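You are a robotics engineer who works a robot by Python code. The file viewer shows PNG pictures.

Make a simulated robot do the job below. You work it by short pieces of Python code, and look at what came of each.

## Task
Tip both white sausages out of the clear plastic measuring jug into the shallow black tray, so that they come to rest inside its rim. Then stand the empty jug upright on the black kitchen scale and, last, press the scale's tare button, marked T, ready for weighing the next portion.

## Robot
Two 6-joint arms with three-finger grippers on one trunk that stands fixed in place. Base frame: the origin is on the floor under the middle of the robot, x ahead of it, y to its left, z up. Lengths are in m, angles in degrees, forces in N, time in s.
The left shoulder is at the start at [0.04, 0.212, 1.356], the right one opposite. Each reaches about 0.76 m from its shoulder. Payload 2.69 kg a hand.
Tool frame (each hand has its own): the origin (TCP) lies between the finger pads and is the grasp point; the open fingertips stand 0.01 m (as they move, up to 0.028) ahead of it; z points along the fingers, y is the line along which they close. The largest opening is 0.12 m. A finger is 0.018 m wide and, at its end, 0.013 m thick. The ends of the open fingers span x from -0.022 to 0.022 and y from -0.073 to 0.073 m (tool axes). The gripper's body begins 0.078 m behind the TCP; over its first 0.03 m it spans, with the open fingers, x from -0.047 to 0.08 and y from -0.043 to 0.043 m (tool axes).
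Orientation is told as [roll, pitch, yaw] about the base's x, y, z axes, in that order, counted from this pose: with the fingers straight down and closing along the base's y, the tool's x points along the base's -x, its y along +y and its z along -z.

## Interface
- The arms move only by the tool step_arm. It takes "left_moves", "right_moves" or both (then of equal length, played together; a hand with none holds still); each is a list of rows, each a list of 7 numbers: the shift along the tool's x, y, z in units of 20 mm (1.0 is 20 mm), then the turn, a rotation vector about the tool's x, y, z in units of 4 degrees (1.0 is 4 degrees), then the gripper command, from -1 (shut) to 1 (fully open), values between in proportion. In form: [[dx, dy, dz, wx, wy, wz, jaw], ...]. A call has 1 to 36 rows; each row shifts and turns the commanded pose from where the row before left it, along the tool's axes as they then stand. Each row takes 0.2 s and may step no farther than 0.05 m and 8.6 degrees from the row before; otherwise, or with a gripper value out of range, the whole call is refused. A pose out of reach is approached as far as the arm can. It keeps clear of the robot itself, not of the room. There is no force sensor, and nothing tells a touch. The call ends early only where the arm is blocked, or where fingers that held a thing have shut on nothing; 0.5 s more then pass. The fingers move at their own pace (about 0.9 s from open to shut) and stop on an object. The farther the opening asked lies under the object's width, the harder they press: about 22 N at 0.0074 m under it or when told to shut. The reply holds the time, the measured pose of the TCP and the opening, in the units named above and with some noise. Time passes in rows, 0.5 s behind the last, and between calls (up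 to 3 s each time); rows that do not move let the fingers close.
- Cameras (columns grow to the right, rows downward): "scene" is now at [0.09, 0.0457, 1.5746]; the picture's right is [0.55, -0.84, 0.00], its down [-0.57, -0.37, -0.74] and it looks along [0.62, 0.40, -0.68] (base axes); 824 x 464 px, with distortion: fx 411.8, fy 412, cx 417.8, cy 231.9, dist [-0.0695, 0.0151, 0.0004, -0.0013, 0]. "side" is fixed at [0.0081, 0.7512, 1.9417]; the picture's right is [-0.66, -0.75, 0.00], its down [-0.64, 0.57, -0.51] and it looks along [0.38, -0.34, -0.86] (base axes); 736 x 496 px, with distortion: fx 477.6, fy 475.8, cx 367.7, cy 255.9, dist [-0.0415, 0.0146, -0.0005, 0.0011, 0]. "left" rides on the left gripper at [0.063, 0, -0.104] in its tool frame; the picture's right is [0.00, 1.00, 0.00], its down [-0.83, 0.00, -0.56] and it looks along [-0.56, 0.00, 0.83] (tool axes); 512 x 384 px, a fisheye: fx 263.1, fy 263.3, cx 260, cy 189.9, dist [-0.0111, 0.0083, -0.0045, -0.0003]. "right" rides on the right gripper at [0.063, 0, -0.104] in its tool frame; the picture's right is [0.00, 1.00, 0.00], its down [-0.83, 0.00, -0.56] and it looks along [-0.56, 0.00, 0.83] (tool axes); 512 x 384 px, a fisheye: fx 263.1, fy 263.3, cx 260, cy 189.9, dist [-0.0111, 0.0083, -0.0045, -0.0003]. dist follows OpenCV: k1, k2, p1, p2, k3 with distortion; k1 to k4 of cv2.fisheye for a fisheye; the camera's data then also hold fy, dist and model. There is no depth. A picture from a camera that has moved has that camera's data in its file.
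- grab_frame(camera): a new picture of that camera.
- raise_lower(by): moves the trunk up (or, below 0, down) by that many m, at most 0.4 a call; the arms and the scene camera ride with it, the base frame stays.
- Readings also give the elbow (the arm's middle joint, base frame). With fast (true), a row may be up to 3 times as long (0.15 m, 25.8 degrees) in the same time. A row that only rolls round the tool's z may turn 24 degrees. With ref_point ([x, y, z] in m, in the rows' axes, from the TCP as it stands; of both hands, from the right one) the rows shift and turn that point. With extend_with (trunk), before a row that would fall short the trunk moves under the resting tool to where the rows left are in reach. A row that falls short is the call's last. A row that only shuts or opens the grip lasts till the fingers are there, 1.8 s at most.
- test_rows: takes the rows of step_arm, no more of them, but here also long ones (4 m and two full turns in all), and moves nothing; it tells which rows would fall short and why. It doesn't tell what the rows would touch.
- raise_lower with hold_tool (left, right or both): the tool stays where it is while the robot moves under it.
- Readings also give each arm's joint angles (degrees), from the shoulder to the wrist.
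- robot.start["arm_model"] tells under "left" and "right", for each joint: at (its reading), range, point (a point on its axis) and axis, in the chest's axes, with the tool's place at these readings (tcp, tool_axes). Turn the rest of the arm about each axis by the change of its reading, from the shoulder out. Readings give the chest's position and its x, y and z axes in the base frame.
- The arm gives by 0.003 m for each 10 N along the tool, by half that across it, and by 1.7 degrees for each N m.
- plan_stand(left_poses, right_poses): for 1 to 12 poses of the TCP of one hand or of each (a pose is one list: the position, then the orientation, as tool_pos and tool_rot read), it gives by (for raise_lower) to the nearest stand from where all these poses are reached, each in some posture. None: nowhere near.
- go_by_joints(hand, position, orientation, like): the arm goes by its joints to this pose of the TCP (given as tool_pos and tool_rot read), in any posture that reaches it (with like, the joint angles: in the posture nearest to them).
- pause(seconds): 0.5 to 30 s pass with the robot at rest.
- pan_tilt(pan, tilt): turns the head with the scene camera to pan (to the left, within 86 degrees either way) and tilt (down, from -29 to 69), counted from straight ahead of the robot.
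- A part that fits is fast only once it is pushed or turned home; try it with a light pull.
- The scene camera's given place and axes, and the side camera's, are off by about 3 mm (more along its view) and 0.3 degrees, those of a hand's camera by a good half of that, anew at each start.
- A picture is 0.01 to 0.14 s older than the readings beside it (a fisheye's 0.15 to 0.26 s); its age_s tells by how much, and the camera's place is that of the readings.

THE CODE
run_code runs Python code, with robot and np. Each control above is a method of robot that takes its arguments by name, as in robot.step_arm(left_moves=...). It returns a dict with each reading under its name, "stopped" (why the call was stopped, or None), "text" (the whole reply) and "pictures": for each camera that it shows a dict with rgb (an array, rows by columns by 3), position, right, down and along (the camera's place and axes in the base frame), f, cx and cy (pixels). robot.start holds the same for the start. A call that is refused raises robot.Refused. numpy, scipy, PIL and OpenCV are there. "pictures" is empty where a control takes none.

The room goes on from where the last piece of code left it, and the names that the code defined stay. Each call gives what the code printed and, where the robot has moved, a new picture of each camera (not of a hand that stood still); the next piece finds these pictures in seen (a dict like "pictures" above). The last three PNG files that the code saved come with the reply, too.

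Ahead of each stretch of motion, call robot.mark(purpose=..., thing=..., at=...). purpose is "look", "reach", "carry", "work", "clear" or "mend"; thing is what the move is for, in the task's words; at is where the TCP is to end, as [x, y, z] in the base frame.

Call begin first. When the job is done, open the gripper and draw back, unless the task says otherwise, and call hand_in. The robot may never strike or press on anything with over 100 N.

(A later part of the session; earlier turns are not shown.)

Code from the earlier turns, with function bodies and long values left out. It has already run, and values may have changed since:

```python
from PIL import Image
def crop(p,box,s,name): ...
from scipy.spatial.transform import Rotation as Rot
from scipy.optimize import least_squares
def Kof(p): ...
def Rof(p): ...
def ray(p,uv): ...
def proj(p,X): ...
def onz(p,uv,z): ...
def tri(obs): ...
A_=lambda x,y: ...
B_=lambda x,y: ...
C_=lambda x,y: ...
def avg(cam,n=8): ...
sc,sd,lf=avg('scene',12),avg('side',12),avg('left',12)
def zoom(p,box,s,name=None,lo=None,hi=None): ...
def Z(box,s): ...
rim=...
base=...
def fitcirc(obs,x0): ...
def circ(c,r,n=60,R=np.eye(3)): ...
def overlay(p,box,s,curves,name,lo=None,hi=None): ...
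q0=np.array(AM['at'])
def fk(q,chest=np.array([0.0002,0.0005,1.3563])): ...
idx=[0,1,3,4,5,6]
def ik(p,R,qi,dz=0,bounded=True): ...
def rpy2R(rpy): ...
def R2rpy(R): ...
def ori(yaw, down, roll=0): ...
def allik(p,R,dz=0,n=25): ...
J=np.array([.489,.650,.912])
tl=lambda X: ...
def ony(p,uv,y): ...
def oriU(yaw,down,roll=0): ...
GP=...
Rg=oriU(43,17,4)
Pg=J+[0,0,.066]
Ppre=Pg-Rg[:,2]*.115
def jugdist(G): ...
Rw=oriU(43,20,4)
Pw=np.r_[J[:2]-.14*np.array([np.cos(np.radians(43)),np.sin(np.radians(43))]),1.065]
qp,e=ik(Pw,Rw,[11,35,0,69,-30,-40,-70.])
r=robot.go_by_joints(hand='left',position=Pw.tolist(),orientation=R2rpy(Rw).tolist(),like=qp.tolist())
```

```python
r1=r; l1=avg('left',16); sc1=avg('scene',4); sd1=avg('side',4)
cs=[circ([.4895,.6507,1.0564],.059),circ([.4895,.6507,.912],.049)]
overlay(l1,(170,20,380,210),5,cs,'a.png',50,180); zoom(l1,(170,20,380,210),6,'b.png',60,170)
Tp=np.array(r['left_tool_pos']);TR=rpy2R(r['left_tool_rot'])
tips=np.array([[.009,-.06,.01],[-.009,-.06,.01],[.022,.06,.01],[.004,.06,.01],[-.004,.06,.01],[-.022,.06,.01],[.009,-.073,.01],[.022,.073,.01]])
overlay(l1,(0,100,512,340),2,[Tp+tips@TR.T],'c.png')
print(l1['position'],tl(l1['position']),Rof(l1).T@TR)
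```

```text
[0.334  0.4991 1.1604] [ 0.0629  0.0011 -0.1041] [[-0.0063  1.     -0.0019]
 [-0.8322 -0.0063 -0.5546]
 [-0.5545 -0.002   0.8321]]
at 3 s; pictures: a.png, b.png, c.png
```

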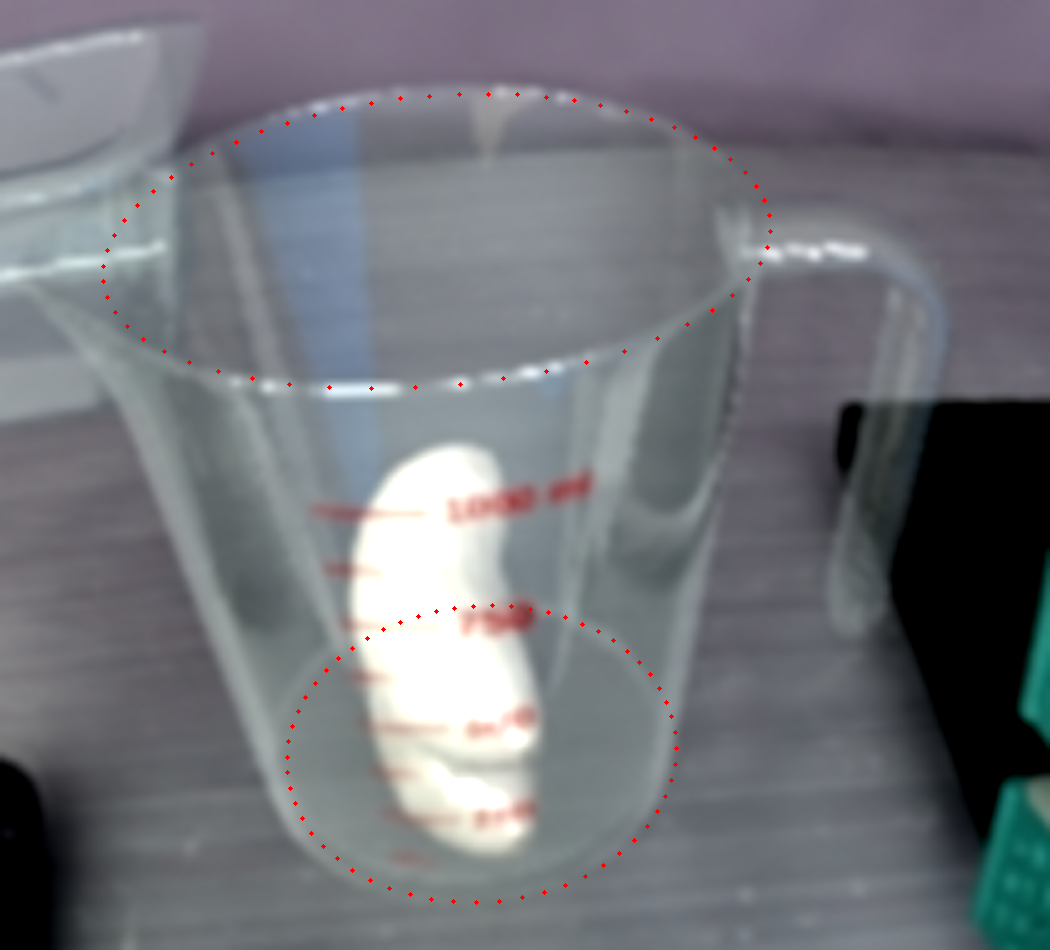

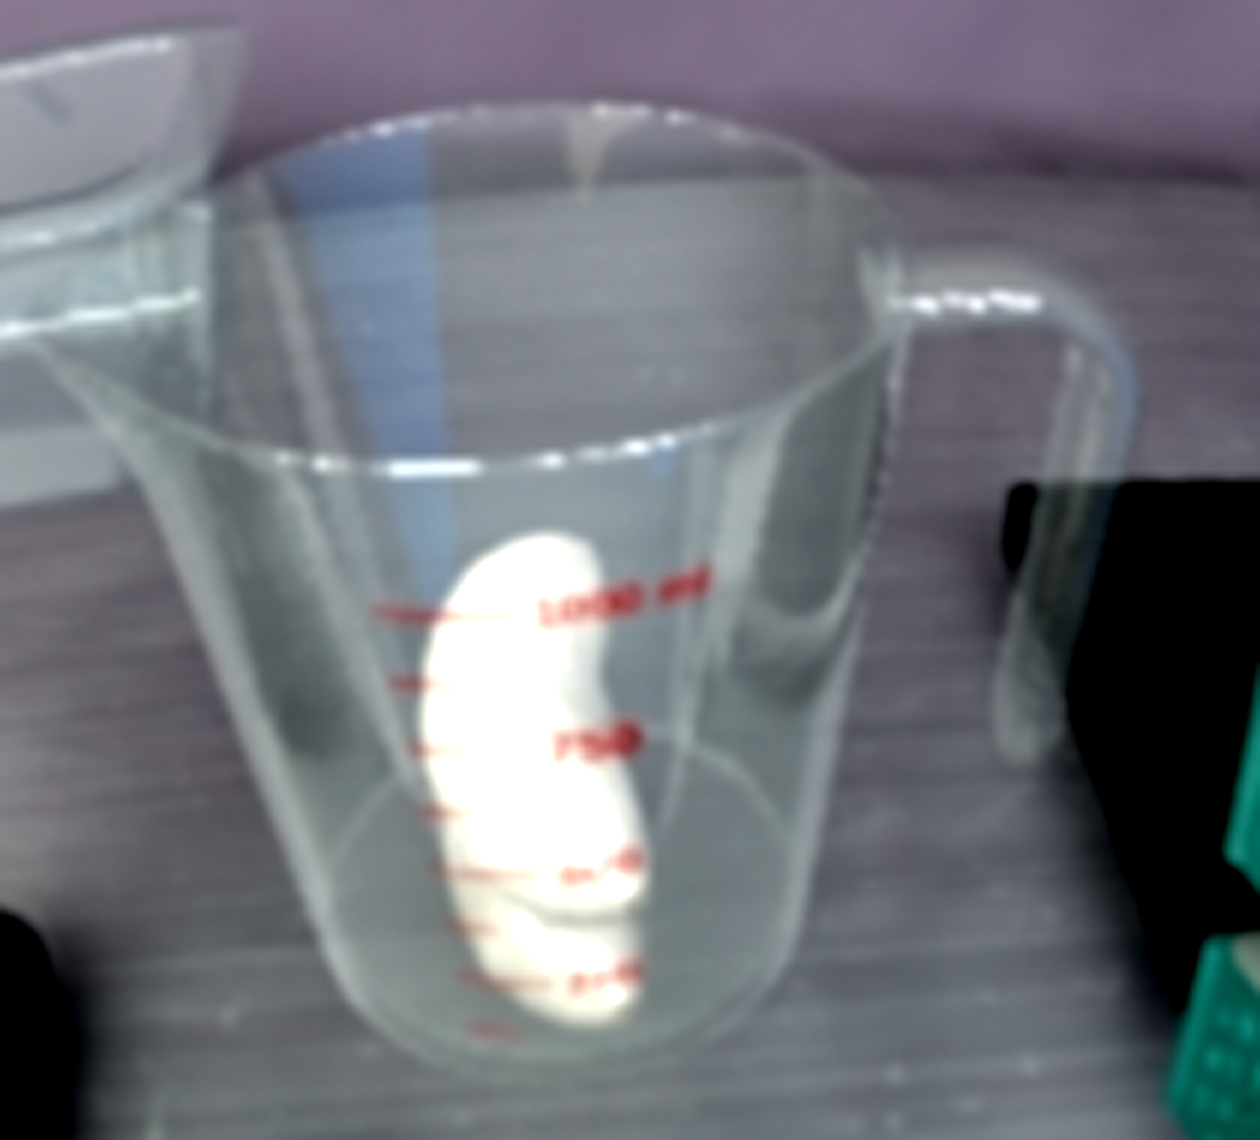

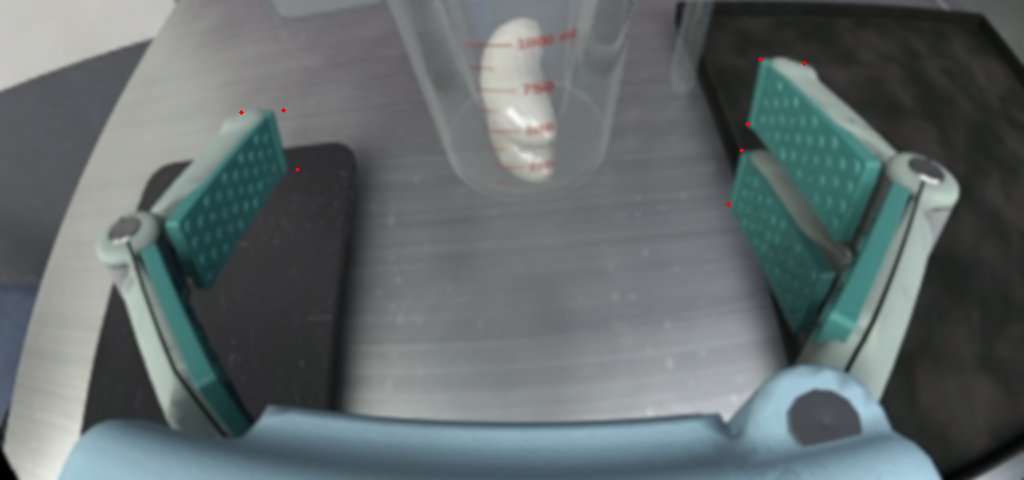

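```python
b_=Z((170,20),6)
sil=[(l1,b_(*q)) for q in [(150,505),(210,660),(270,820),(325,960),(900,400),(868,600),(835,760),(808,900)]]
base1=[(l1,b_(*q)) for q in [(380,1035),(470,1078),(560,1085),(680,1052),(770,995)]]
rim1=[(l1,b_(*q)) for q in [(385,128),(620,108),(750,135),(430,468),(550,460),(650,445),(300,460)]]
def conef(x):
    c=x[:2];z0,z1,ra,rb=x[2:]
    out=[]
    for p,uv in sil:
        o,d=ray(p,uv);X=o+np.linspace(.1,.5,2000)[:,None]*d
        out.append(np.min(np.linalg.norm(X[:,:2]-c,axis=1)-(ra+(rb-ra)*(X[:,2]-z0)/(z1-z0))))
    out+=[np.linalg.norm(onz(p,uv,z0)[:2]-c)-ra+.001 for p,uv in base1]
    out+=[np.linalg.norm(onz(p,uv,z1)[:2]-c)-rb+.001 for p,uv in rim1]
    out+=[.3*(np.linalg.norm(onz(p,uv,z1)[:2]-c)-rb+.001) for p,uv in rim]
    out+=[.2*(np.linalg.norm(onz(p,uv,z0)[:2]-c)-ra+.001) for p,uv in base]
    return np.array(out)*1000
s=least_squares(conef,[.489,.651,.912,1.056,.05,.06],diff_step=1e-4);print(s.x,s.fun[:20].round(1))
print('handle end',tri([(l1,b_(1025,750)),(sc,Z((230,165),9)(903,618)),(lf,Z((320,120),8)(152,605))]))
print('tray BL',tri([(l1,b_(1005,483)),(sc,Z((330,130),3)(31,230)),(sd,Z((170,30),4)(229,960))]))
def rows_from(poses,jaws,start):
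    p0,Ra=start;rows=[]
    for (p,R),j in zip(poses,np.broadcast_to(jaws,len(poses))):
        rows.append([*((Ra.T@(p-p0))/.02),*(np.degrees(Rot.from_matrix(Ra.T@R).as_rotvec())/4),float(j)]);p0,Ra=p,R
    return [[float(x) for x in r] for r in rows]
def cur(r): return np.array(r['left_tool_pos']),rpy2R(r['left_tool_rot'])
def ease(n): 
    t=np.arange(1,n+1)/n; return t*t*(3-2*t)
def bez(Ps,t):
    Ps=[np.array(p,float) for p in Ps]
    while len(Ps)>1: Ps=[a*(1-t)+b*t for a,b in zip(Ps[:-1],Ps[1:])]
    return Ps[0]
def slerp(Ra,Rb,t): return Ra@Rot.from_rotvec(Rot.from_matrix(Ra.T@Rb).as_rotvec()*t).as_matrix()
def simq(poses,q):
    for p,R in poses:
        q,e=ik(p,R,q);print(p.round(3),q.round(0),round(e,1))
```

```text
[0.4865 0.6517 0.915  1.0579 0.0509 0.0606] [-0.1 -0.3  0.1  0.3 -0.1  0.2 -0.5 -0.6  1.1  0.6 -0.2 -1.4  0.7  0.3
  1.  -1.1 -0.   0.   0.4 -0.1]
handle end (array([0.5497, 0.5829, 0.9455]), [array([0.4, 1.3]), array([-0.5,  0.3]), array([0.3, 1.1])])
tray BL (array([0.6481, 0.639 , 0.9344]), [array([1.4, 0.1]), array([-0. , -0.6]), array([0.1, 1.1])])
at 3 s; pictures: none, as the robot has not moved
```

```python
J=np.array([.4870,.6518,.914])
fw=np.array([np.cos(np.radians(43)),np.sin(np.radians(43)),0])
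Rg=oriU(43,18,4); Pg=J+[0,0,.061]+.003*fw
st=cur(r1)
poses=[(bez([st[0],Pg-.09*fw+[0,0,.02],Pg-.05*fw+[0,0,.004],Pg],t),slerp(st[1],Rg,min(1,2*t))) for t in ease(14)]
simq(poses,r1['left_joint angles'])
rows=rows_from(poses,1,st)
t=robot.test_rows(left_moves=rows);print(t)
```

```text
[0.388 0.557 1.063] [-22.  57.   0. 109. -20. -58. -94.] 0.0
[0.392 0.561 1.055] [-20.  55.   0. 106. -21. -55. -96.] 0.0
[0.399 0.568 1.043] [-17.  52.   0. 101. -23. -51. -98.] 0.0
[0.407 0.576 1.03 ] [-13.  48.   0.  96. -25. -47. -99.] 0.0
[0.417 0.586 1.017] [ -10.   45.    0.   89.  -27.  -42. -100.] 0.0
[0.427 0.596 1.005] [  -6.   43.    0.   82.  -30.  -37. -100.] 0.0
[0.438 0.606 0.995] [ -1.  41.   0.  75. -34. -32. -99.] 0.0
[0.448 0.616 0.988] [  3.  40.   0.  68. -36. -28. -99.] 0.0
[0.459 0.625 0.983] [  7.  39.   0.  61. -39. -24. -98.] 0.0
[0.468 0.634 0.979] [ 12.  38.   0.  54. -44. -20. -95.] 0.0
[0.477 0.642 0.977] [ 16.  37.   0.  48. -49. -17. -91.] 0.0
[0.483 0.648 0.976] [ 20.  37.   0.  42. -57. -14. -85.] 0.0
[0.488 0.652 0.975] [ 23.  36.   0.  37. -66. -12. -78.] 0.0
[0.489 0.654 0.975] [ 24.  36.   0.  35. -71. -11. -74.] 0.0
{'stopped': None, 'text': 'every row is in reach', 'every row is in reach': '', 'pictures': {}}
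at 3 s; pictures: scene, side
```

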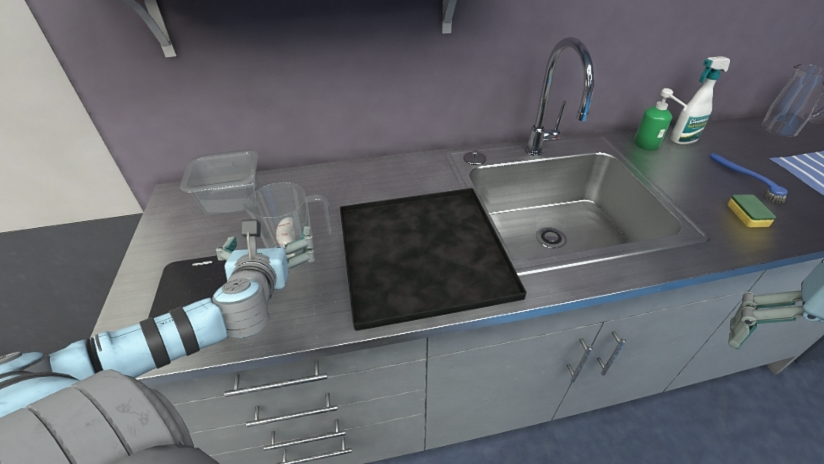

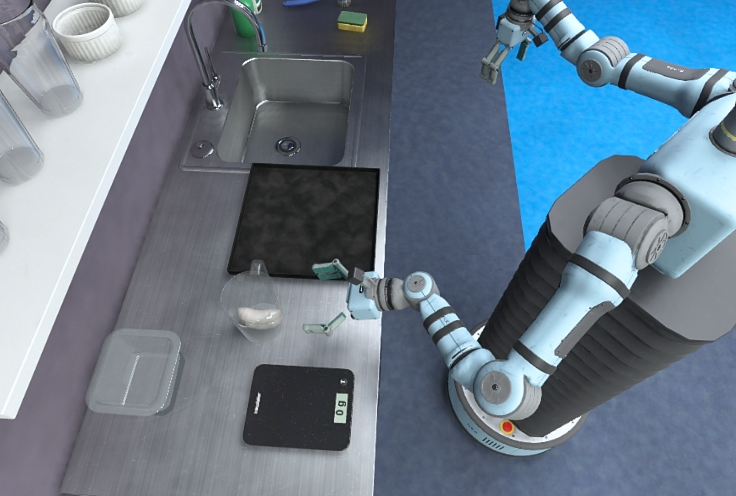

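```python
st=((cur(r1)[0]+Pw)/2,Rw)
poses=[(bez([st[0],Pg-.09*fw+[0,0,.02],Pg-.05*fw+[0,0,.004],Pg],t),slerp(st[1],Rg,min(1,2*t))) for t in ease(14)]
robot.mark(purpose='reach',thing='clear plastic measuring jug',at=[float(x) for x in Pg])
r=robot.step_arm(left_moves=rows_from(poses,1,st))
def rep(r,goal=None):
    print({k:r[k] for k in ['clock','left_tool_pos','left_tool_rot','left_grip_width','left_joint angles','chest position','stopped']})
    if goal is not None:
        p,R=cur(r);print('err mm',((p-goal[0])*1000).round(1),'tool',((p-goal[0])@goal[1]*1000).round(1),'deg',np.degrees(Rot.from_matrix(goal[1].T@R).as_rotvec()).round(2))
rep(r,(Pg,Rg)); r2=r
l2=avg('left',8); sd2=avg('side',3); sc2=avg('scene',3)
cs=[circ([.4868,.6517,1.0575],.060),circ([.4868,.6517,.9145],.0505)]
overlay(l2,(0,0,512,384),2,cs,'a.png',30,200); zoom(sd2,(200,240,360,360),6,'b.png'); zoom(sc2,(220,160,360,300),6,'c.png');
```

```text
{'clock': 6.0, 'left_tool_pos': [0.4879, 0.6523, 0.9735], 'left_tool_rot': [-11.6, 71.6, -149.2], 'left_grip_width': 0.1202, 'left_joint angles': [23.0, 36.4, 0.0, 36.6, -67.7, -11.9, -76.1], 'chest position': [0.0004, 0.0005, 1.3559], 'stopped': None}
err mm [-1.3 -1.5 -1.5] tool [-2.   0.4 -1.4] deg [ 0.01 -0.01 -0.18]
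at 6 s; pictures: scene, left, side, a.png, b.png, c.png
```

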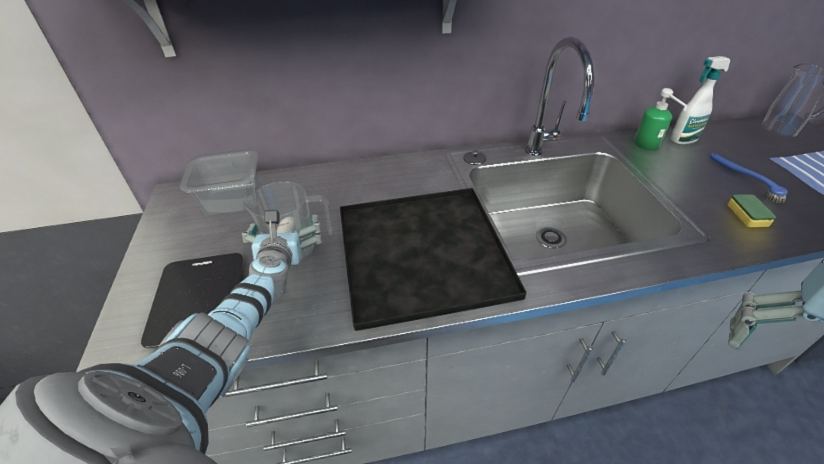

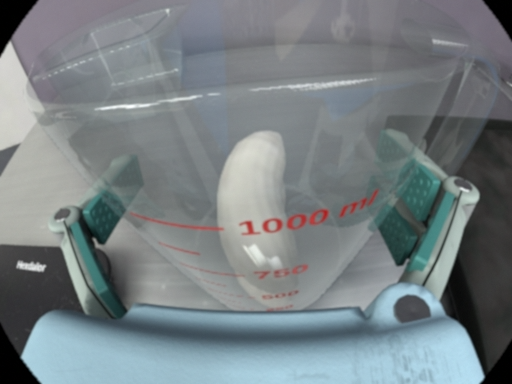

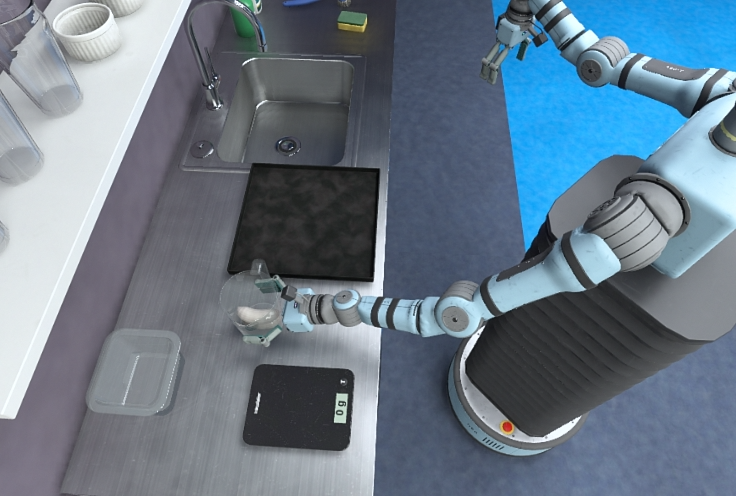

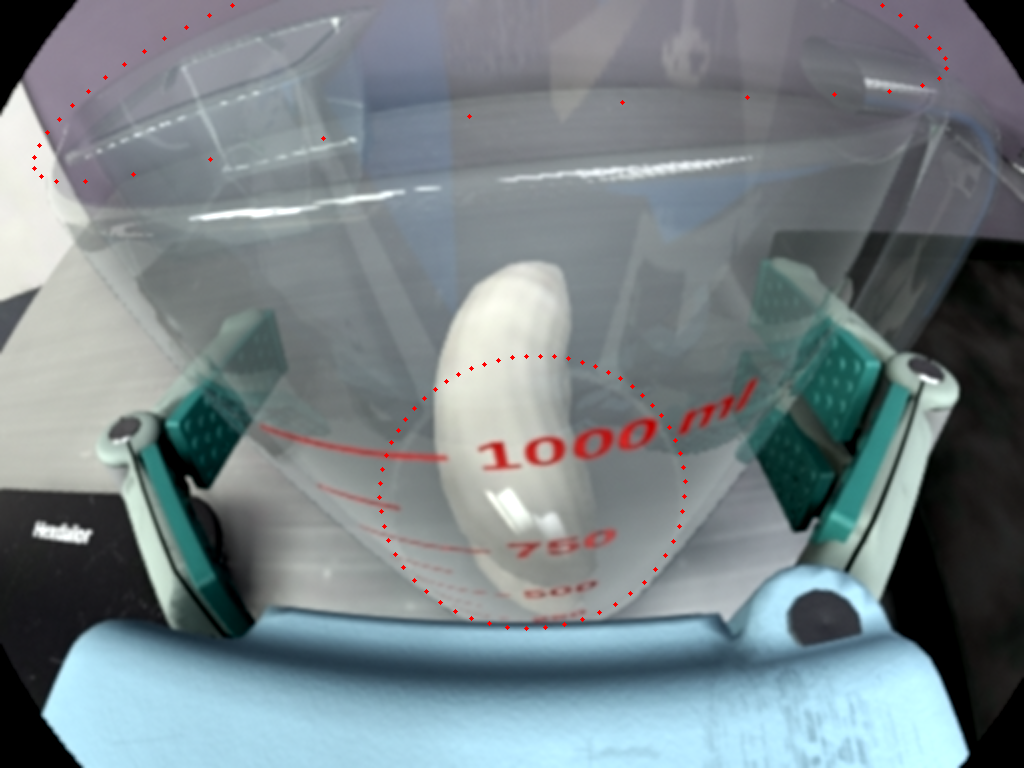

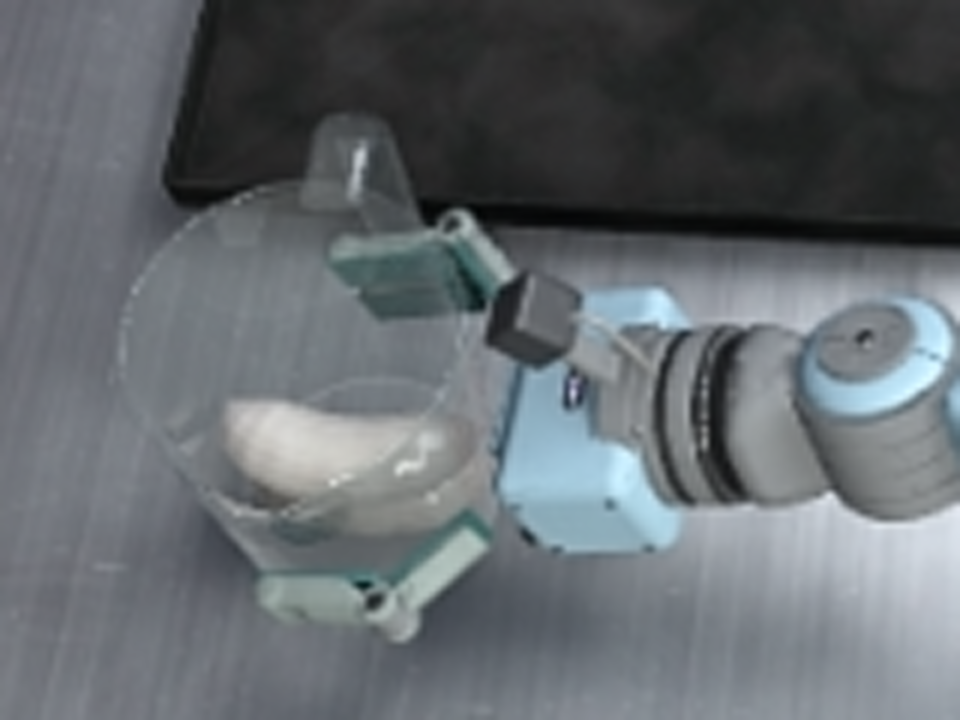

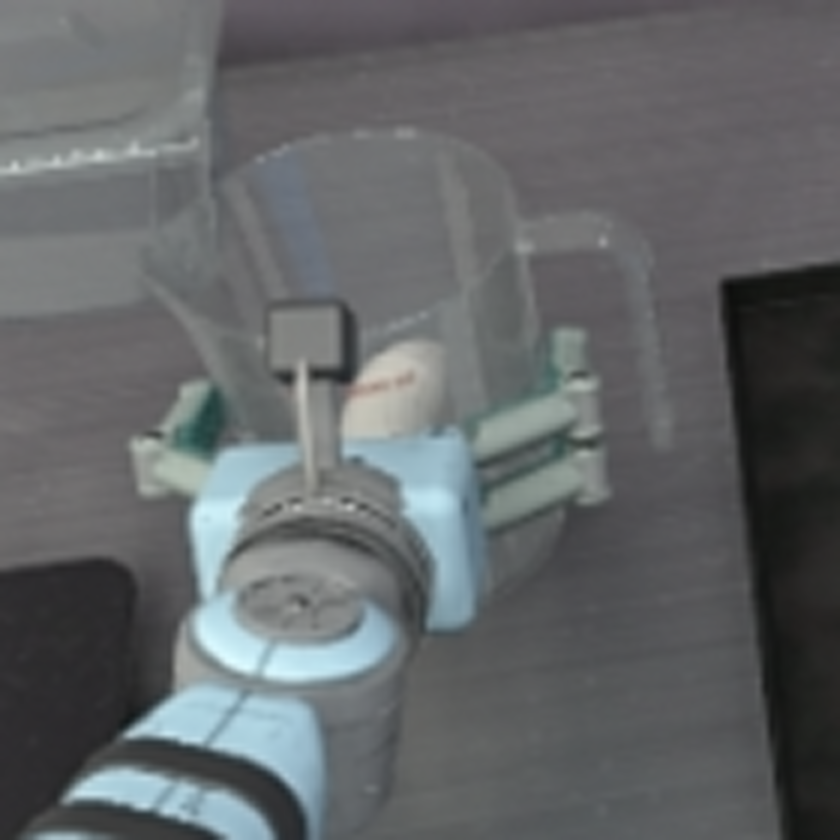

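```python
r=robot.step_arm(left_moves=[[0,0,0,0,0,0,-1]])
rep(r,(Pg,Rg)); r3=r
l3=avg('left',8); sd3=avg('side',3); sc3=avg('scene',3)
overlay(l3,(0,0,512,384),2,cs,'a.png',30,200); overlay(sd3,(200,240,360,360),6,[circ([.4895,.6507,1.0564],.059)],'b.png'); overlay(sc3,(220,160,360,300),6,[circ([.4895,.6507,1.0564],.059)],'c.png');
```

```text
{'clock': 7.0, 'left_tool_pos': [0.4893, 0.6525, 0.9751], 'left_tool_rot': [-11.5, 71.6, -149.2], 'left_grip_width': 0.1165, 'left_joint angles': [23.3, 36.4, 0.0, 36.3, -67.9, -11.8, -76.1], 'chest position': [-0.0001, 0.0002, 1.356], 'stopped': None}
err mm [ 0.1 -1.3  0.1] tool [-0.1  1.1 -0.8] deg [-0.09 -0.01 -0.18]
at 7 s; pictures: scene, left, side, a.png, b.png, c.png
```

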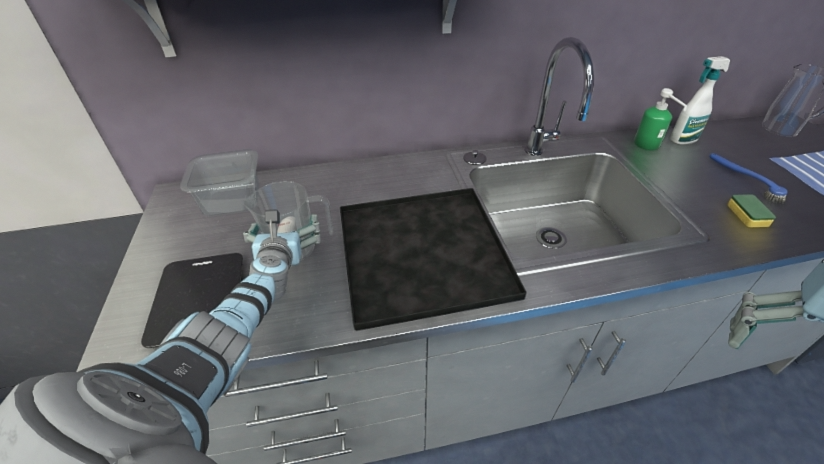

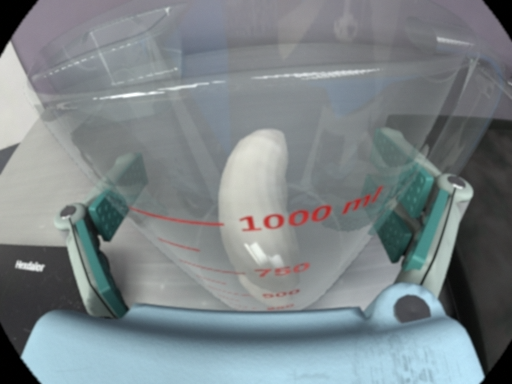

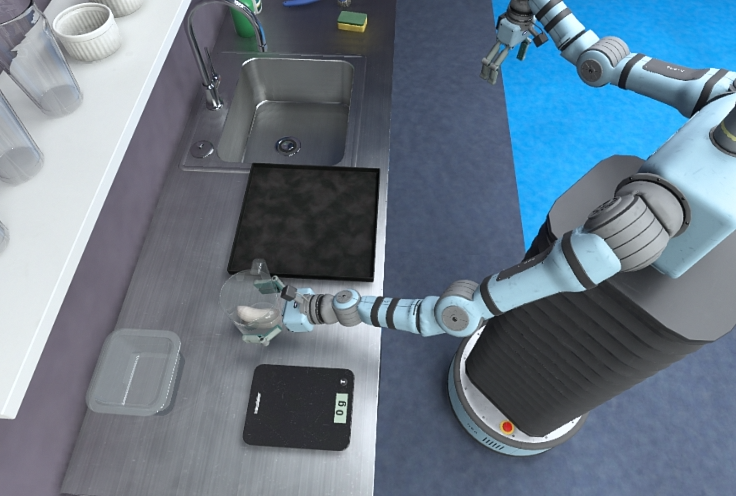

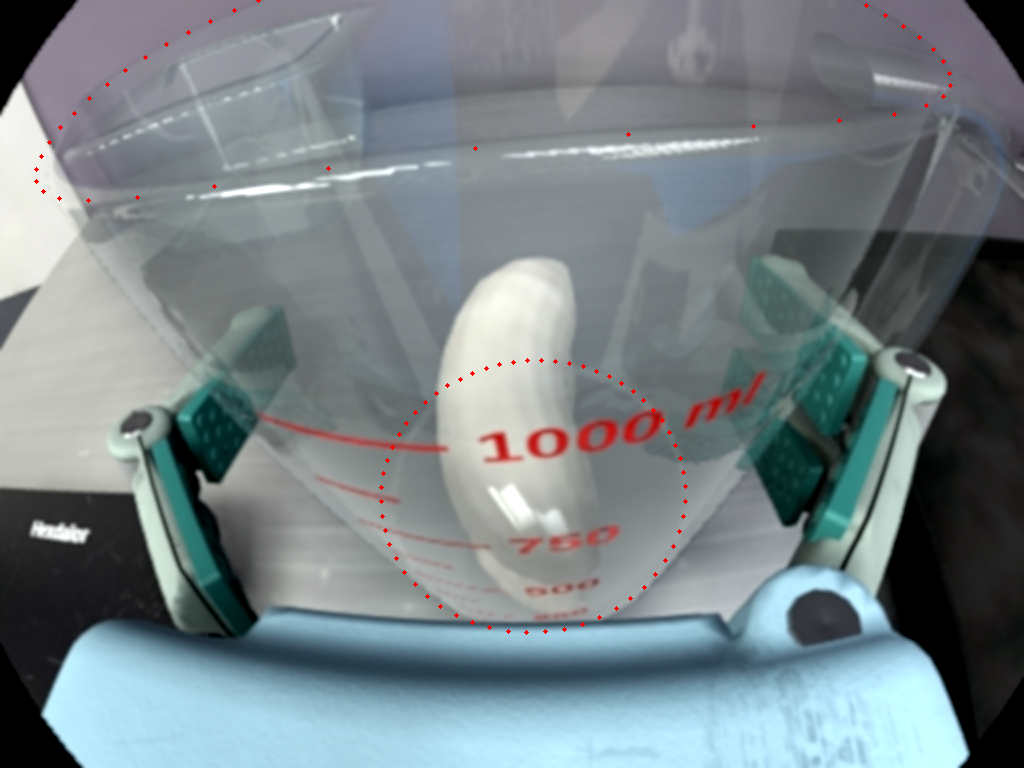

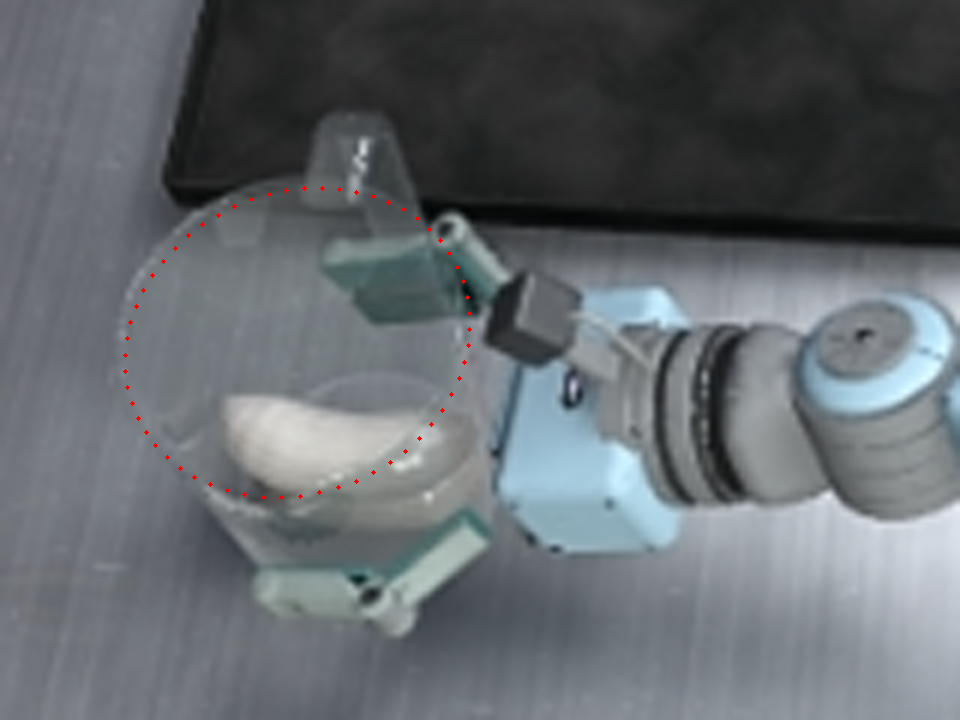

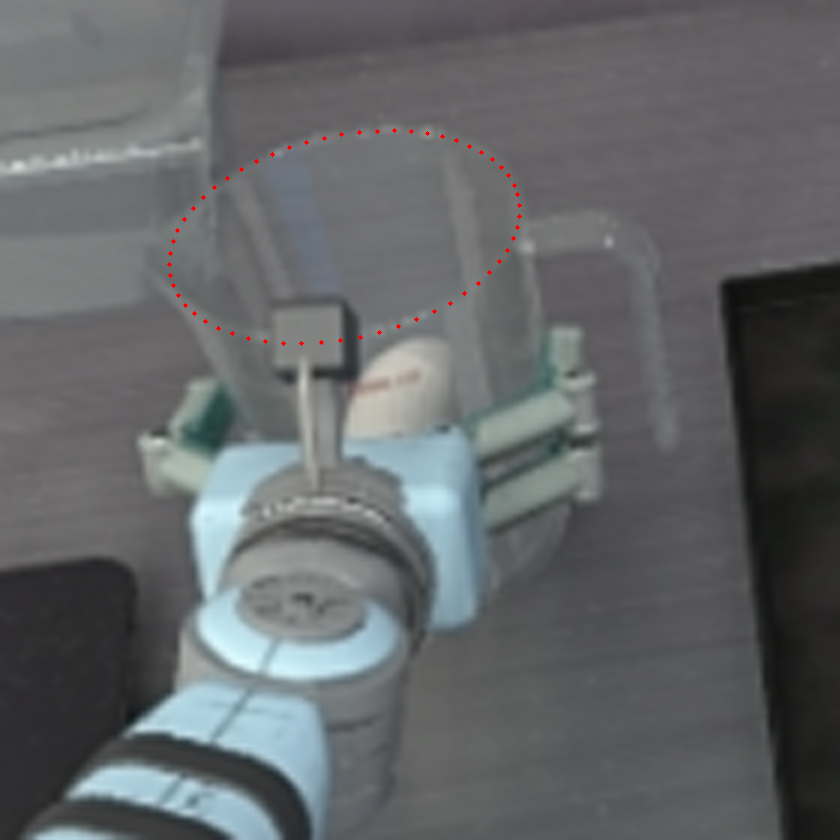

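```python
Jc=np.array([.4878,.6510,.914]); Pm=np.array([.4888,.6526,.9745])
Rj=Rot.from_euler('z',133,degrees=True).as_matrix()   # jug frame: x to the spout
Rtj=Rg.T@Rj; ptj=Rg.T@(Jc-Pm)
JP=np.vstack([circ([0,0,0],.052,24),circ([0,0,.143],.061,24),[[.071,0,.143],[-.098,0,.03],[-.098,0,.125]]])
JT=ptj+JP@Rtj.T; LIP=ptj+Rtj@np.array([.068,0,.143]); AXJ=Rtj[:,2]
GP2=np.array([[x,y,z] for x in(-.022,.022) for y,z in((.073,.012),(.082,-.03))]+[[x,y,z] for x in(-.01,.01) for y,z in((-.073,.012),(-.082,-.03))]+[[x,y,z] for x in(-.047,.03) for y in(-.045,.045) for z in(-.078,-.14)]+[[.09,y,-.12] for y in(-.013,.013)])
def info(poses,q):
    pp=None
    for p,R in poses:
        q,e=ik(p,R,q);a=R@AXJ;g=(R@Rtj).T@[0,0,-1]
        stp='' if pp is None else '%.3f %.1f'%(np.linalg.norm(p-pp[0]),np.degrees(Rot.from_matrix(pp[1].T@R).magnitude()))
        print(p.round(3),q[idx].round(0),round(e,1),'tilt %.0f az %.0f off %.0f'%(np.degrees(np.arccos(np.clip(a[2],-1,1))),np.degrees(np.arctan2(a[1],a[0])),np.degrees(np.arctan2(g[1],g[0]))),'lip',(p+R@LIP).round(3),'jmin %.3f gmin %.3f wr %.3f'%((p+JT@R.T)[:,2].min(),(p+GP2@R.T)[:,2].min(),(p-.22*R[:,2])[2]),stp)
        pp=(p,R)
    return q
from scipy.interpolate import PchipInterpolator as PC
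def lippose(lip,yaw,down,roll):
    R=oriU(yaw,down,roll);return np.array(lip)-R@LIP,R
ks=[((.615,.365,1.075),22,17,-35),((.612,.352,1.0),21,14,-65),((.615,.345,.957),20,11,-90),((.618,.341,.948),20,9,-108),((.624,.333,.949),20,8,-122),((.64,.312,.965),20,7,-138)]
info([lippose(*k) for k in ks],[25,10,0,70,-30,-30,-100]);
```

```text
[0.672 0.279 1.05 ] [ 37.  -2.  54. -52. -29. -91.] 0.0 tilt 37 az 120 off -5 lip [0.615 0.365 1.075] jmin 0.971 gmin 0.998 wr 1.114 
[0.679 0.274 1.027] [ 40.  -2.  40. -79. -22. -33.] 0.0 tilt 66 az 125 off -8 lip [0.612 0.352 1.   ] jmin 0.957 gmin 0.956 wr 1.081 0.024 29.9
[0.678 0.29  1.023] [ 40.   0.  36. -96. -19.  11.] 0.0 tilt 90 az 128 off -12 lip [0.615 0.345 0.957] jmin 0.954 gmin 0.948 wr 1.065 0.017 25.0
[0.673 0.311 1.034] [ 37.   3.  42. -91. -18.  24.] 0.0 tilt 108 az 132 off -16 lip [0.618 0.341 0.948] jmin 0.945 gmin 0.959 wr 1.069 0.024 18.1
[0.67  0.325 1.045] [ 36.   5.  46. -84. -17.  32.] 0.0 tilt 121 az 137 off -21 lip [0.624 0.333 0.949] jmin 0.947 gmin 0.975 wr 1.075 0.018 14.0
[0.675 0.33  1.064] [ 36.   5.  49. -76. -17.  40.] 0.0 tilt 135 az 144 off -30 lip [0.64  0.312 0.965] jmin 0.963 gmin 1.003 wr 1.091 0.021 16.0
at 7 s; pictures: none, as the robot has not moved
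```

```python
ks=[((.628,.350,1.075),17,17,-35),((.622,.340,1.0),16,14,-65),((.624,.335,.957),15,12,-90),((.627,.331,.947),15,10,-108),((.632,.323,.948),15,9,-122),((.648,.300,.965),15,8,-138)]
KP=[lippose(*k) for k in ks]
robot.mark(purpose='carry',thing='clear plastic measuring jug',at=[float(x) for x in KP[0][0]])
st=(Pm,Rg); P1=Pm+[.002,-.012,.04]
poses=[(bez([Pm,Pm+[0,0,.022],P1],t),Rg) for t in ease(4)]
r=robot.step_arm(left_moves=rows_from(poses,-1,st)); cmd=poses[-1]; rep(r,cmd); r4=r
l4=avg('left',8)
Image.fromarray(np.hstack([l3['rgb'],l4['rgb']])).resize((1536,576),Image.BICUBIC).save('a.png')
```

```text
{'clock': 8.7, 'left_tool_pos': [0.4906, 0.64, 1.0131], 'left_tool_rot': [-11.6, 71.6, -149.2], 'left_grip_width': 0.1165, 'left_joint angles': [15.6, 39.7, 0.0, 57.1, -29.1, -22.9, -110.6], 'chest position': [0.0003, 0.0009, 1.3553], 'stopped': None}
err mm [-0.2 -0.6 -1.4] tool [-1.5  0.4 -0.1] deg [ 0.01 -0.01 -0.18]
at 9 s; pictures: scene, left, side, a.png
```

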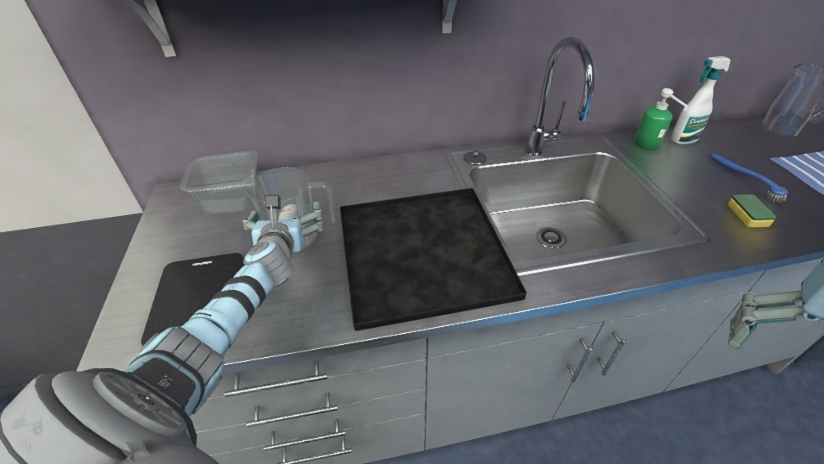

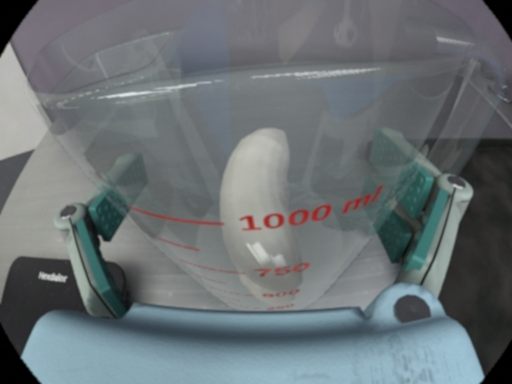

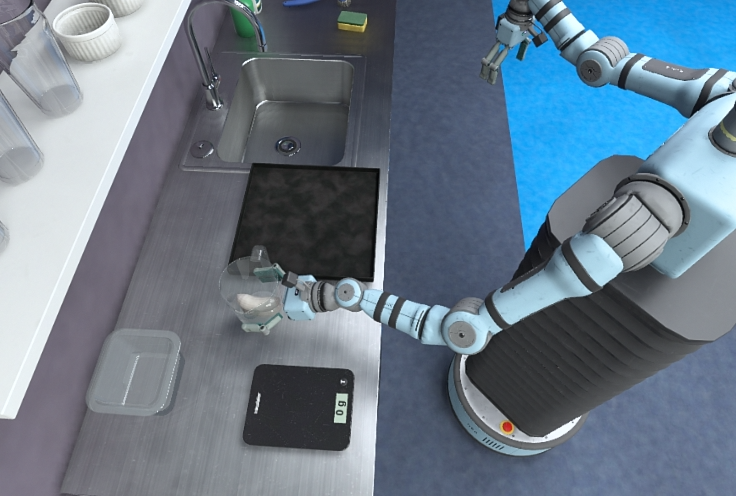

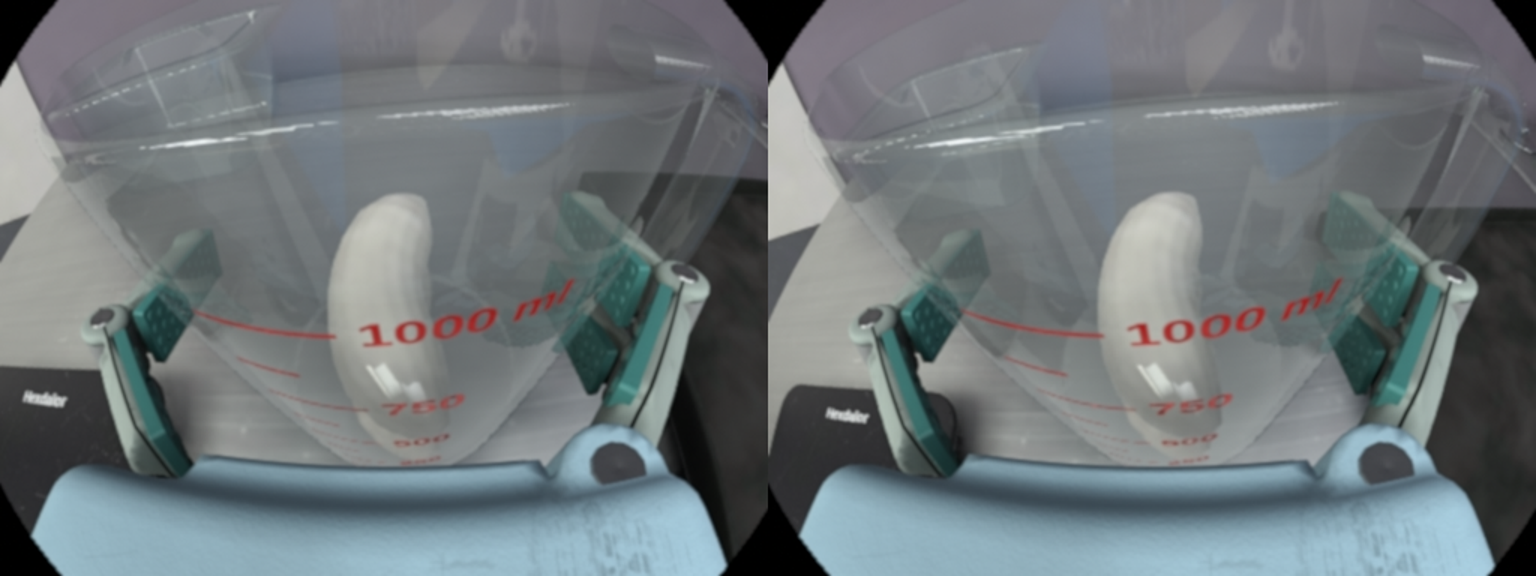

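```python
from scipy.interpolate import CubicHermiteSpline
def traj(keys,rest0=True,rest1=True):
    # keys: (row, pos, yaw, down, roll)
    t=np.array([k[0] for k in keys],float);Y=np.array([[*k[1],*k[2:]] for k in keys],float)
    D=PC(t,Y).derivative()(t)
    if rest0:D[0]=0
    if rest1:D[-1]=0
    f=CubicHermiteSpline(t,Y,D)
    return [(y[:3],oriU(*y[3:])) for y in f(np.arange(1,int(t[-1])+1))]
K=lambda n,i:(n,KP[i][0],*ks[i][1:])
carry=traj([(0,P1,43,18,4),(4,[.525,.565,1.045],39,18,4),(9,[.615,.40,1.05],27,18,-2),K(16,0),K(22,1)])
pour=traj([K(0,1),K(6,2),K(13,3),K(21,4)])
q=info(carry,r['left_joint angles']);print();info(pour,q)
print(robot.test_rows(left_moves=rows_from(carry+pour[2::3]+[KP[5]],-1,cmd))['text'])
```

```text
[0.494 0.633 1.019] [  15.   40.   59.  -27.  -25. -113.] 0.0 tilt 0 az 33 off 100 lip [0.447 0.682 1.101] jmin 0.958 gmin 0.990 wr 1.087 
[0.502 0.615 1.029] [  14.   39.   65.  -24.  -28. -117.] 0.0 tilt 0 az 28 off 100 lip [0.456 0.664 1.111] jmin 0.968 gmin 0.999 wr 1.097 0.023 0.9
[0.513 0.59  1.039] [  14.   37.   70.  -22.  -32. -121.] 0.0 tilt 0 az 24 off 100 lip [0.468 0.64  1.122] jmin 0.979 gmin 1.010 wr 1.107 0.029 1.3
[0.525 0.565 1.045] [  15.   35.   74.  -22.  -35. -124.] 0.0 tilt 0 az 45 off 100 lip [0.481 0.616 1.128] jmin 0.984 gmin 1.016 wr 1.113 0.028 1.4
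[0.54  0.537 1.047] [  16.   31.   75.  -22.  -36. -127.] 0.0 tilt 0 az 127 off -0 lip [0.497 0.59  1.129] jmin 0.986 gmin 1.018 wr 1.115 0.032 1.8
[0.559 0.502 1.048] [  18.   27.   76.  -24.  -37. -131.] 0.0 tilt 1 az 125 off -0 lip [0.518 0.558 1.129] jmin 0.987 gmin 1.020 wr 1.116 0.040 2.4
[0.58  0.465 1.049] [  21.   22.   75.  -25.  -36. -133.] 0.0 tilt 2 az 122 off -0 lip [0.54  0.524 1.129] jmin 0.986 gmin 1.023 wr 1.117 0.043 2.7
[0.6  0.43 1.05] [  24.   17.   74.  -27.  -35. -135.] 0.0 tilt 4 az 120 off -1 lip [0.561 0.492 1.127] jmin 0.986 gmin 1.025 wr 1.118 0.040 2.7
[0.615 0.4   1.05 ] [  26.   14.   72.  -28.  -34. -135.] 0.0 tilt 6 az 118 off -1 lip [0.577 0.465 1.125] jmin 0.985 gmin 1.028 wr 1.118 0.033 2.4
[0.627 0.374 1.05 ] [  28.   10.   70.  -30.  -33. -134.] 0.0 tilt 8 az 117 off -1 lip [0.589 0.442 1.122] jmin 0.983 gmin 1.026 wr 1.118 0.029 2.7
[0.639 0.347 1.05 ] [  29.    7.   67.  -33.  -32. -131.] 0.0 tilt 12 az 116 off -1 lip [0.6   0.42  1.117] jmin 0.980 gmin 1.023 wr 1.118 0.030 3.7
[0.65 0.32 1.05] [  31.    4.   65.  -35.  -31. -126.] 0.0 tilt 16 az 115 off -2 lip [0.61  0.398 1.11 ] jmin 0.977 gmin 1.020 wr 1.117 0.029 4.6
[0.66  0.297 1.05 ] [  33.    2.   61.  -38.  -29. -119.] 0.0 tilt 22 az 114 off -2 lip [0.618 0.379 1.102] jmin 0.975 gmin 1.015 wr 1.117 0.026 5.1
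[0.669 0.277 1.05 ] [  35.   -0.   58.  -41.  -28. -112.] 0.0 tilt 27 az 114 off -3 lip [0.624 0.364 1.093] jmin 0.973 gmin 1.009 wr 1.116 0.021 5.4
[0.675 0.264 1.05 ] [  36.   -1.   56.  -44.  -26. -105.] 0.0 tilt 32 az 114 off -4 lip [0.627 0.354 1.084] jmin 0.971 gmin 1.003 wr 1.115 0.014 5.4
[0.678 0.259 1.05 ] [ 37.  -2.  54. -45. -25. -99.] 0.0 tilt 37 az 115 off -5 lip [0.628 0.35  1.075] jmin 0.971 gmin 0.998 wr 1.114 0.006 5.0
[0.679 0.258 1.048] [ 37.  -2.  53. -47. -24. -91.] 0.0 tilt 42 az 115 off -5 lip [0.627 0.35  1.064] jmin 0.969 gmin 0.992 wr 1.111 0.002 5.5
[0.68  0.258 1.044] [ 37.  -2.  51. -51. -22. -81.] 0.0 tilt 49 az 117 off -6 lip [0.625 0.349 1.048] jmin 0.966 gmin 0.983 wr 1.105 0.004 6.5
[0.681 0.257 1.039] [ 38.  -2.  48. -57. -21. -68.] 0.0 tilt 55 az 118 off -6 lip [0.623 0.346 1.031] jmin 0.962 gmin 0.973 wr 1.097 0.005 6.5
[0.682 0.257 1.033] [ 38.  -2.  46. -64. -19. -55.] 0.0 tilt 61 az 119 off -7 lip [0.622 0.344 1.016] jmin 0.959 gmin 0.964 wr 1.089 0.005 5.7
[0.682 0.257 1.029] [ 39.  -2.  43. -70. -18. -44.] 0.0 tilt 65 az 119 off -8 lip [0.622 0.341 1.004] jmin 0.957 gmin 0.959 wr 1.083 0.004 4.1
[0.682 0.256 1.027] [ 39.  -2.  42. -73. -18. -40.] 0.0 tilt 66 az 120 off -8 lip [0.622 0.34  1.   ] jmin 0.957 gmin 0.956 wr 1.081 0.002 1.6

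[0.682 0.257 1.027] [ 39.  -2.  42. -74. -17. -38.] 0.0 tilt 67 az 120 off -8 lip [0.622 0.34  0.997] jmin 0.957 gmin 0.955 wr 1.080 
[0.683 0.26  1.026] [ 39.  -1.  41. -76. -17. -32.] 0.0 tilt 71 az 120 off -9 lip [0.622 0.34  0.99 ] jmin 0.958 gmin 0.953 wr 1.078 0.003 3.6
[0.683 0.264 1.025] [ 39.  -1.  40. -79. -16. -23.] 0.0 tilt 76 az 121 off -10 lip [0.622 0.339 0.981] jmin 0.961 gmin 0.951 wr 1.075 0.004 5.0
[0.683 0.268 1.024] [ 39.  -0.  39. -83. -15. -13.] 0.0 tilt 81 az 122 off -11 lip [0.622 0.338 0.971] jmin 0.964 gmin 0.949 wr 1.073 0.004 5.5
[0.683 0.272 1.023] [ 39.   0.  38. -87. -14.  -3.] 0.0 tilt 86 az 123 off -12 lip [0.623 0.336 0.963] jmin 0.960 gmin 0.949 wr 1.070 0.004 5.2
[0.683 0.275 1.023] [ 40.   1.  38. -91. -14.   5.] 0.0 tilt 90 az 123 off -13 lip [0.624 0.335 0.957] jmin 0.954 gmin 0.949 wr 1.068 0.004 4.1
[0.683 0.278 1.023] [ 40.   1.  37. -93. -14.  10.] 0.0 tilt 93 az 124 off -13 lip [0.625 0.334 0.953] jmin 0.950 gmin 0.948 wr 1.067 0.003 3.1
[0.683 0.282 1.024] [ 39.   2.  38. -94. -14.  14.] 0.0 tilt 96 az 125 off -14 lip [0.625 0.334 0.951] jmin 0.948 gmin 0.949 wr 1.067 0.003 2.9
[0.682 0.285 1.026] [ 39.   2.  38. -93. -13.  16.] 0.0 tilt 98 az 125 off -15 lip [0.625 0.333 0.949] jmin 0.946 gmin 0.950 wr 1.068 0.004 2.7
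[0.682 0.288 1.027] [ 39.   2.  39. -93. -13.  18.] 0.0 tilt 101 az 126 off -15 lip [0.626 0.333 0.948] jmin 0.945 gmin 0.952 wr 1.068 0.004 2.6
[0.681 0.291 1.029] [ 38.   3.  40. -91. -13.  20.] 0.0 tilt 103 az 126 off -16 lip [0.626 0.332 0.948] jmin 0.945 gmin 0.954 wr 1.069 0.004 2.4
[0.681 0.294 1.031] [ 38.   3.  41. -90. -12.  21.] 0.0 tilt 105 az 127 off -16 lip [0.626 0.332 0.947] jmin 0.945 gmin 0.956 wr 1.070 0.003 2.3
[0.68  0.297 1.033] [ 38.   3.  41. -89. -12.  22.] 0.0 tilt 107 az 128 off -17 lip [0.627 0.331 0.947] jmin 0.944 gmin 0.958 wr 1.071 0.003 2.2
[0.68  0.299 1.034] [ 38.   4.  42. -88. -12.  24.] 0.0 tilt 109 az 128 off -18 lip [0.628 0.33  0.947] jmin 0.944 gmin 0.960 wr 1.072 0.003 2.2
[0.68  0.302 1.036] [ 37.   4.  42. -87. -12.  25.] 0.0 tilt 112 az 129 off -19 lip [0.628 0.329 0.946] jmin 0.944 gmin 0.962 wr 1.073 0.003 2.3
[0.68  0.304 1.037] [ 37.   4.  43. -86. -12.  26.] 0.0 tilt 114 az 130 off -19 lip [0.629 0.327 0.947] jmin 0.944 gmin 0.965 wr 1.074 0.003 2.3
[0.68  0.306 1.039] [ 37.   4.  44. -85. -12.  27.] 0.0 tilt 116 az 130 off -20 lip [0.63  0.326 0.947] jmin 0.944 gmin 0.967 wr 1.075 0.003 2.2
[0.679 0.308 1.041] [ 37.   5.  44. -83. -11.  28.] 0.0 tilt 118 az 131 off -21 lip [0.631 0.325 0.947] jmin 0.945 gmin 0.970 wr 1.076 0.003 2.0
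[0.679 0.31  1.042] [ 37.   5.  44. -82. -11.  29.] 0.0 tilt 119 az 132 off -22 lip [0.631 0.324 0.948] jmin 0.945 gmin 0.972 wr 1.077 0.002 1.6
[0.679 0.311 1.043] [ 37.   5.  45. -82. -11.  29.] 0.0 tilt 120 az 132 off -22 lip [0.632 0.323 0.948] jmin 0.945 gmin 0.973 wr 1.077 0.001 1.0
[0.679 0.311 1.043] [ 37.   5.  45. -81. -11.  29.] 0.0 tilt 120 az 132 off -22 lip [0.632 0.323 0.948] jmin 0.946 gmin 0.974 wr 1.077 0.000 0.4
every row is in reach
at 9 s; pictures: scene, side
```

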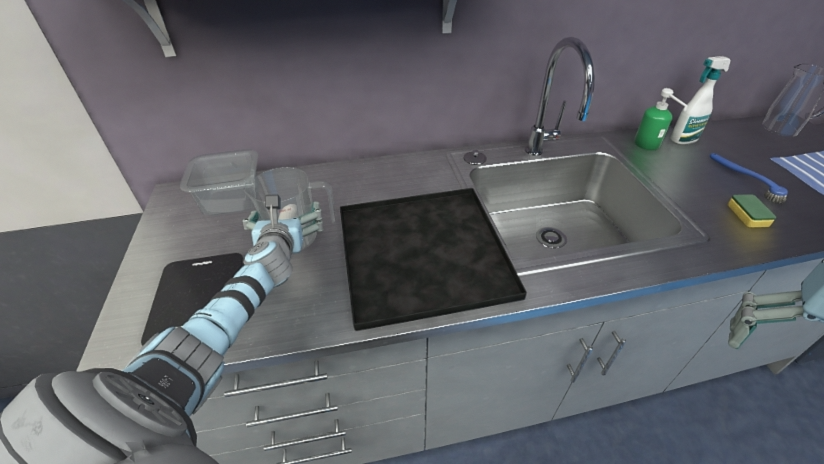

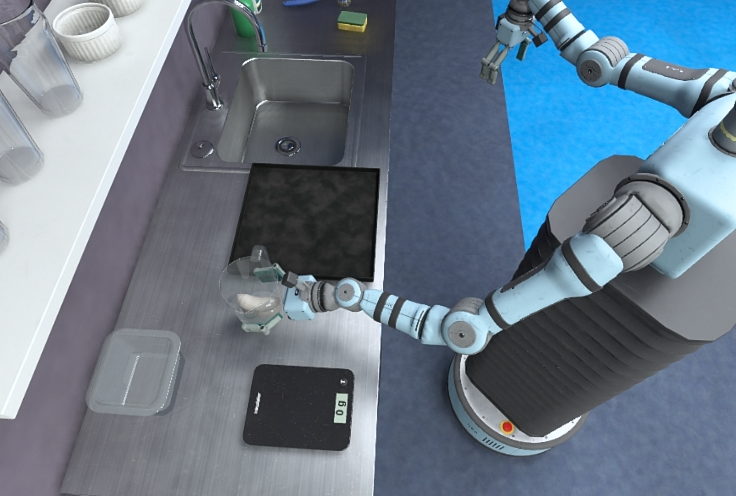

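```python
robot.mark(purpose='carry',thing='clear plastic measuring jug',at=[float(x) for x in carry[-1][0]])
r=robot.step_arm(left_moves=rows_from(carry,-1,cmd)); cmd=carry[-1]; rep(r,cmd); r5=r
def look(r,boxs=(330,170,560,340),boxd=(220,130,420,300)):
    p,R=cur(r);c=[p+JT@R.T]
    overlay(avg('scene',2),boxs,5,c,'a.png',0,200);overlay(avg('side',2),boxd,5,c,'b.png',0,200)
look(r)
```

```text
{'clock': 13.6, 'left_tool_pos': [0.6823, 0.2569, 1.0302], 'left_tool_rot': [74.3, 24.3, -80.7], 'left_grip_width': 0.1165, 'left_joint angles': [38.2, -1.6, 0.0, 44.3, -67.9, -18.1, -45.4], 'chest position': [0.0002, -0.0003, 1.3557], 'stopped': None}
err mm [0.  0.4 2.7] tool [ 1.5  2.2 -0.5] deg [ 0.21 -0.21  0.15]
at 14 s; pictures: scene, left, side, a.png, b.png
```

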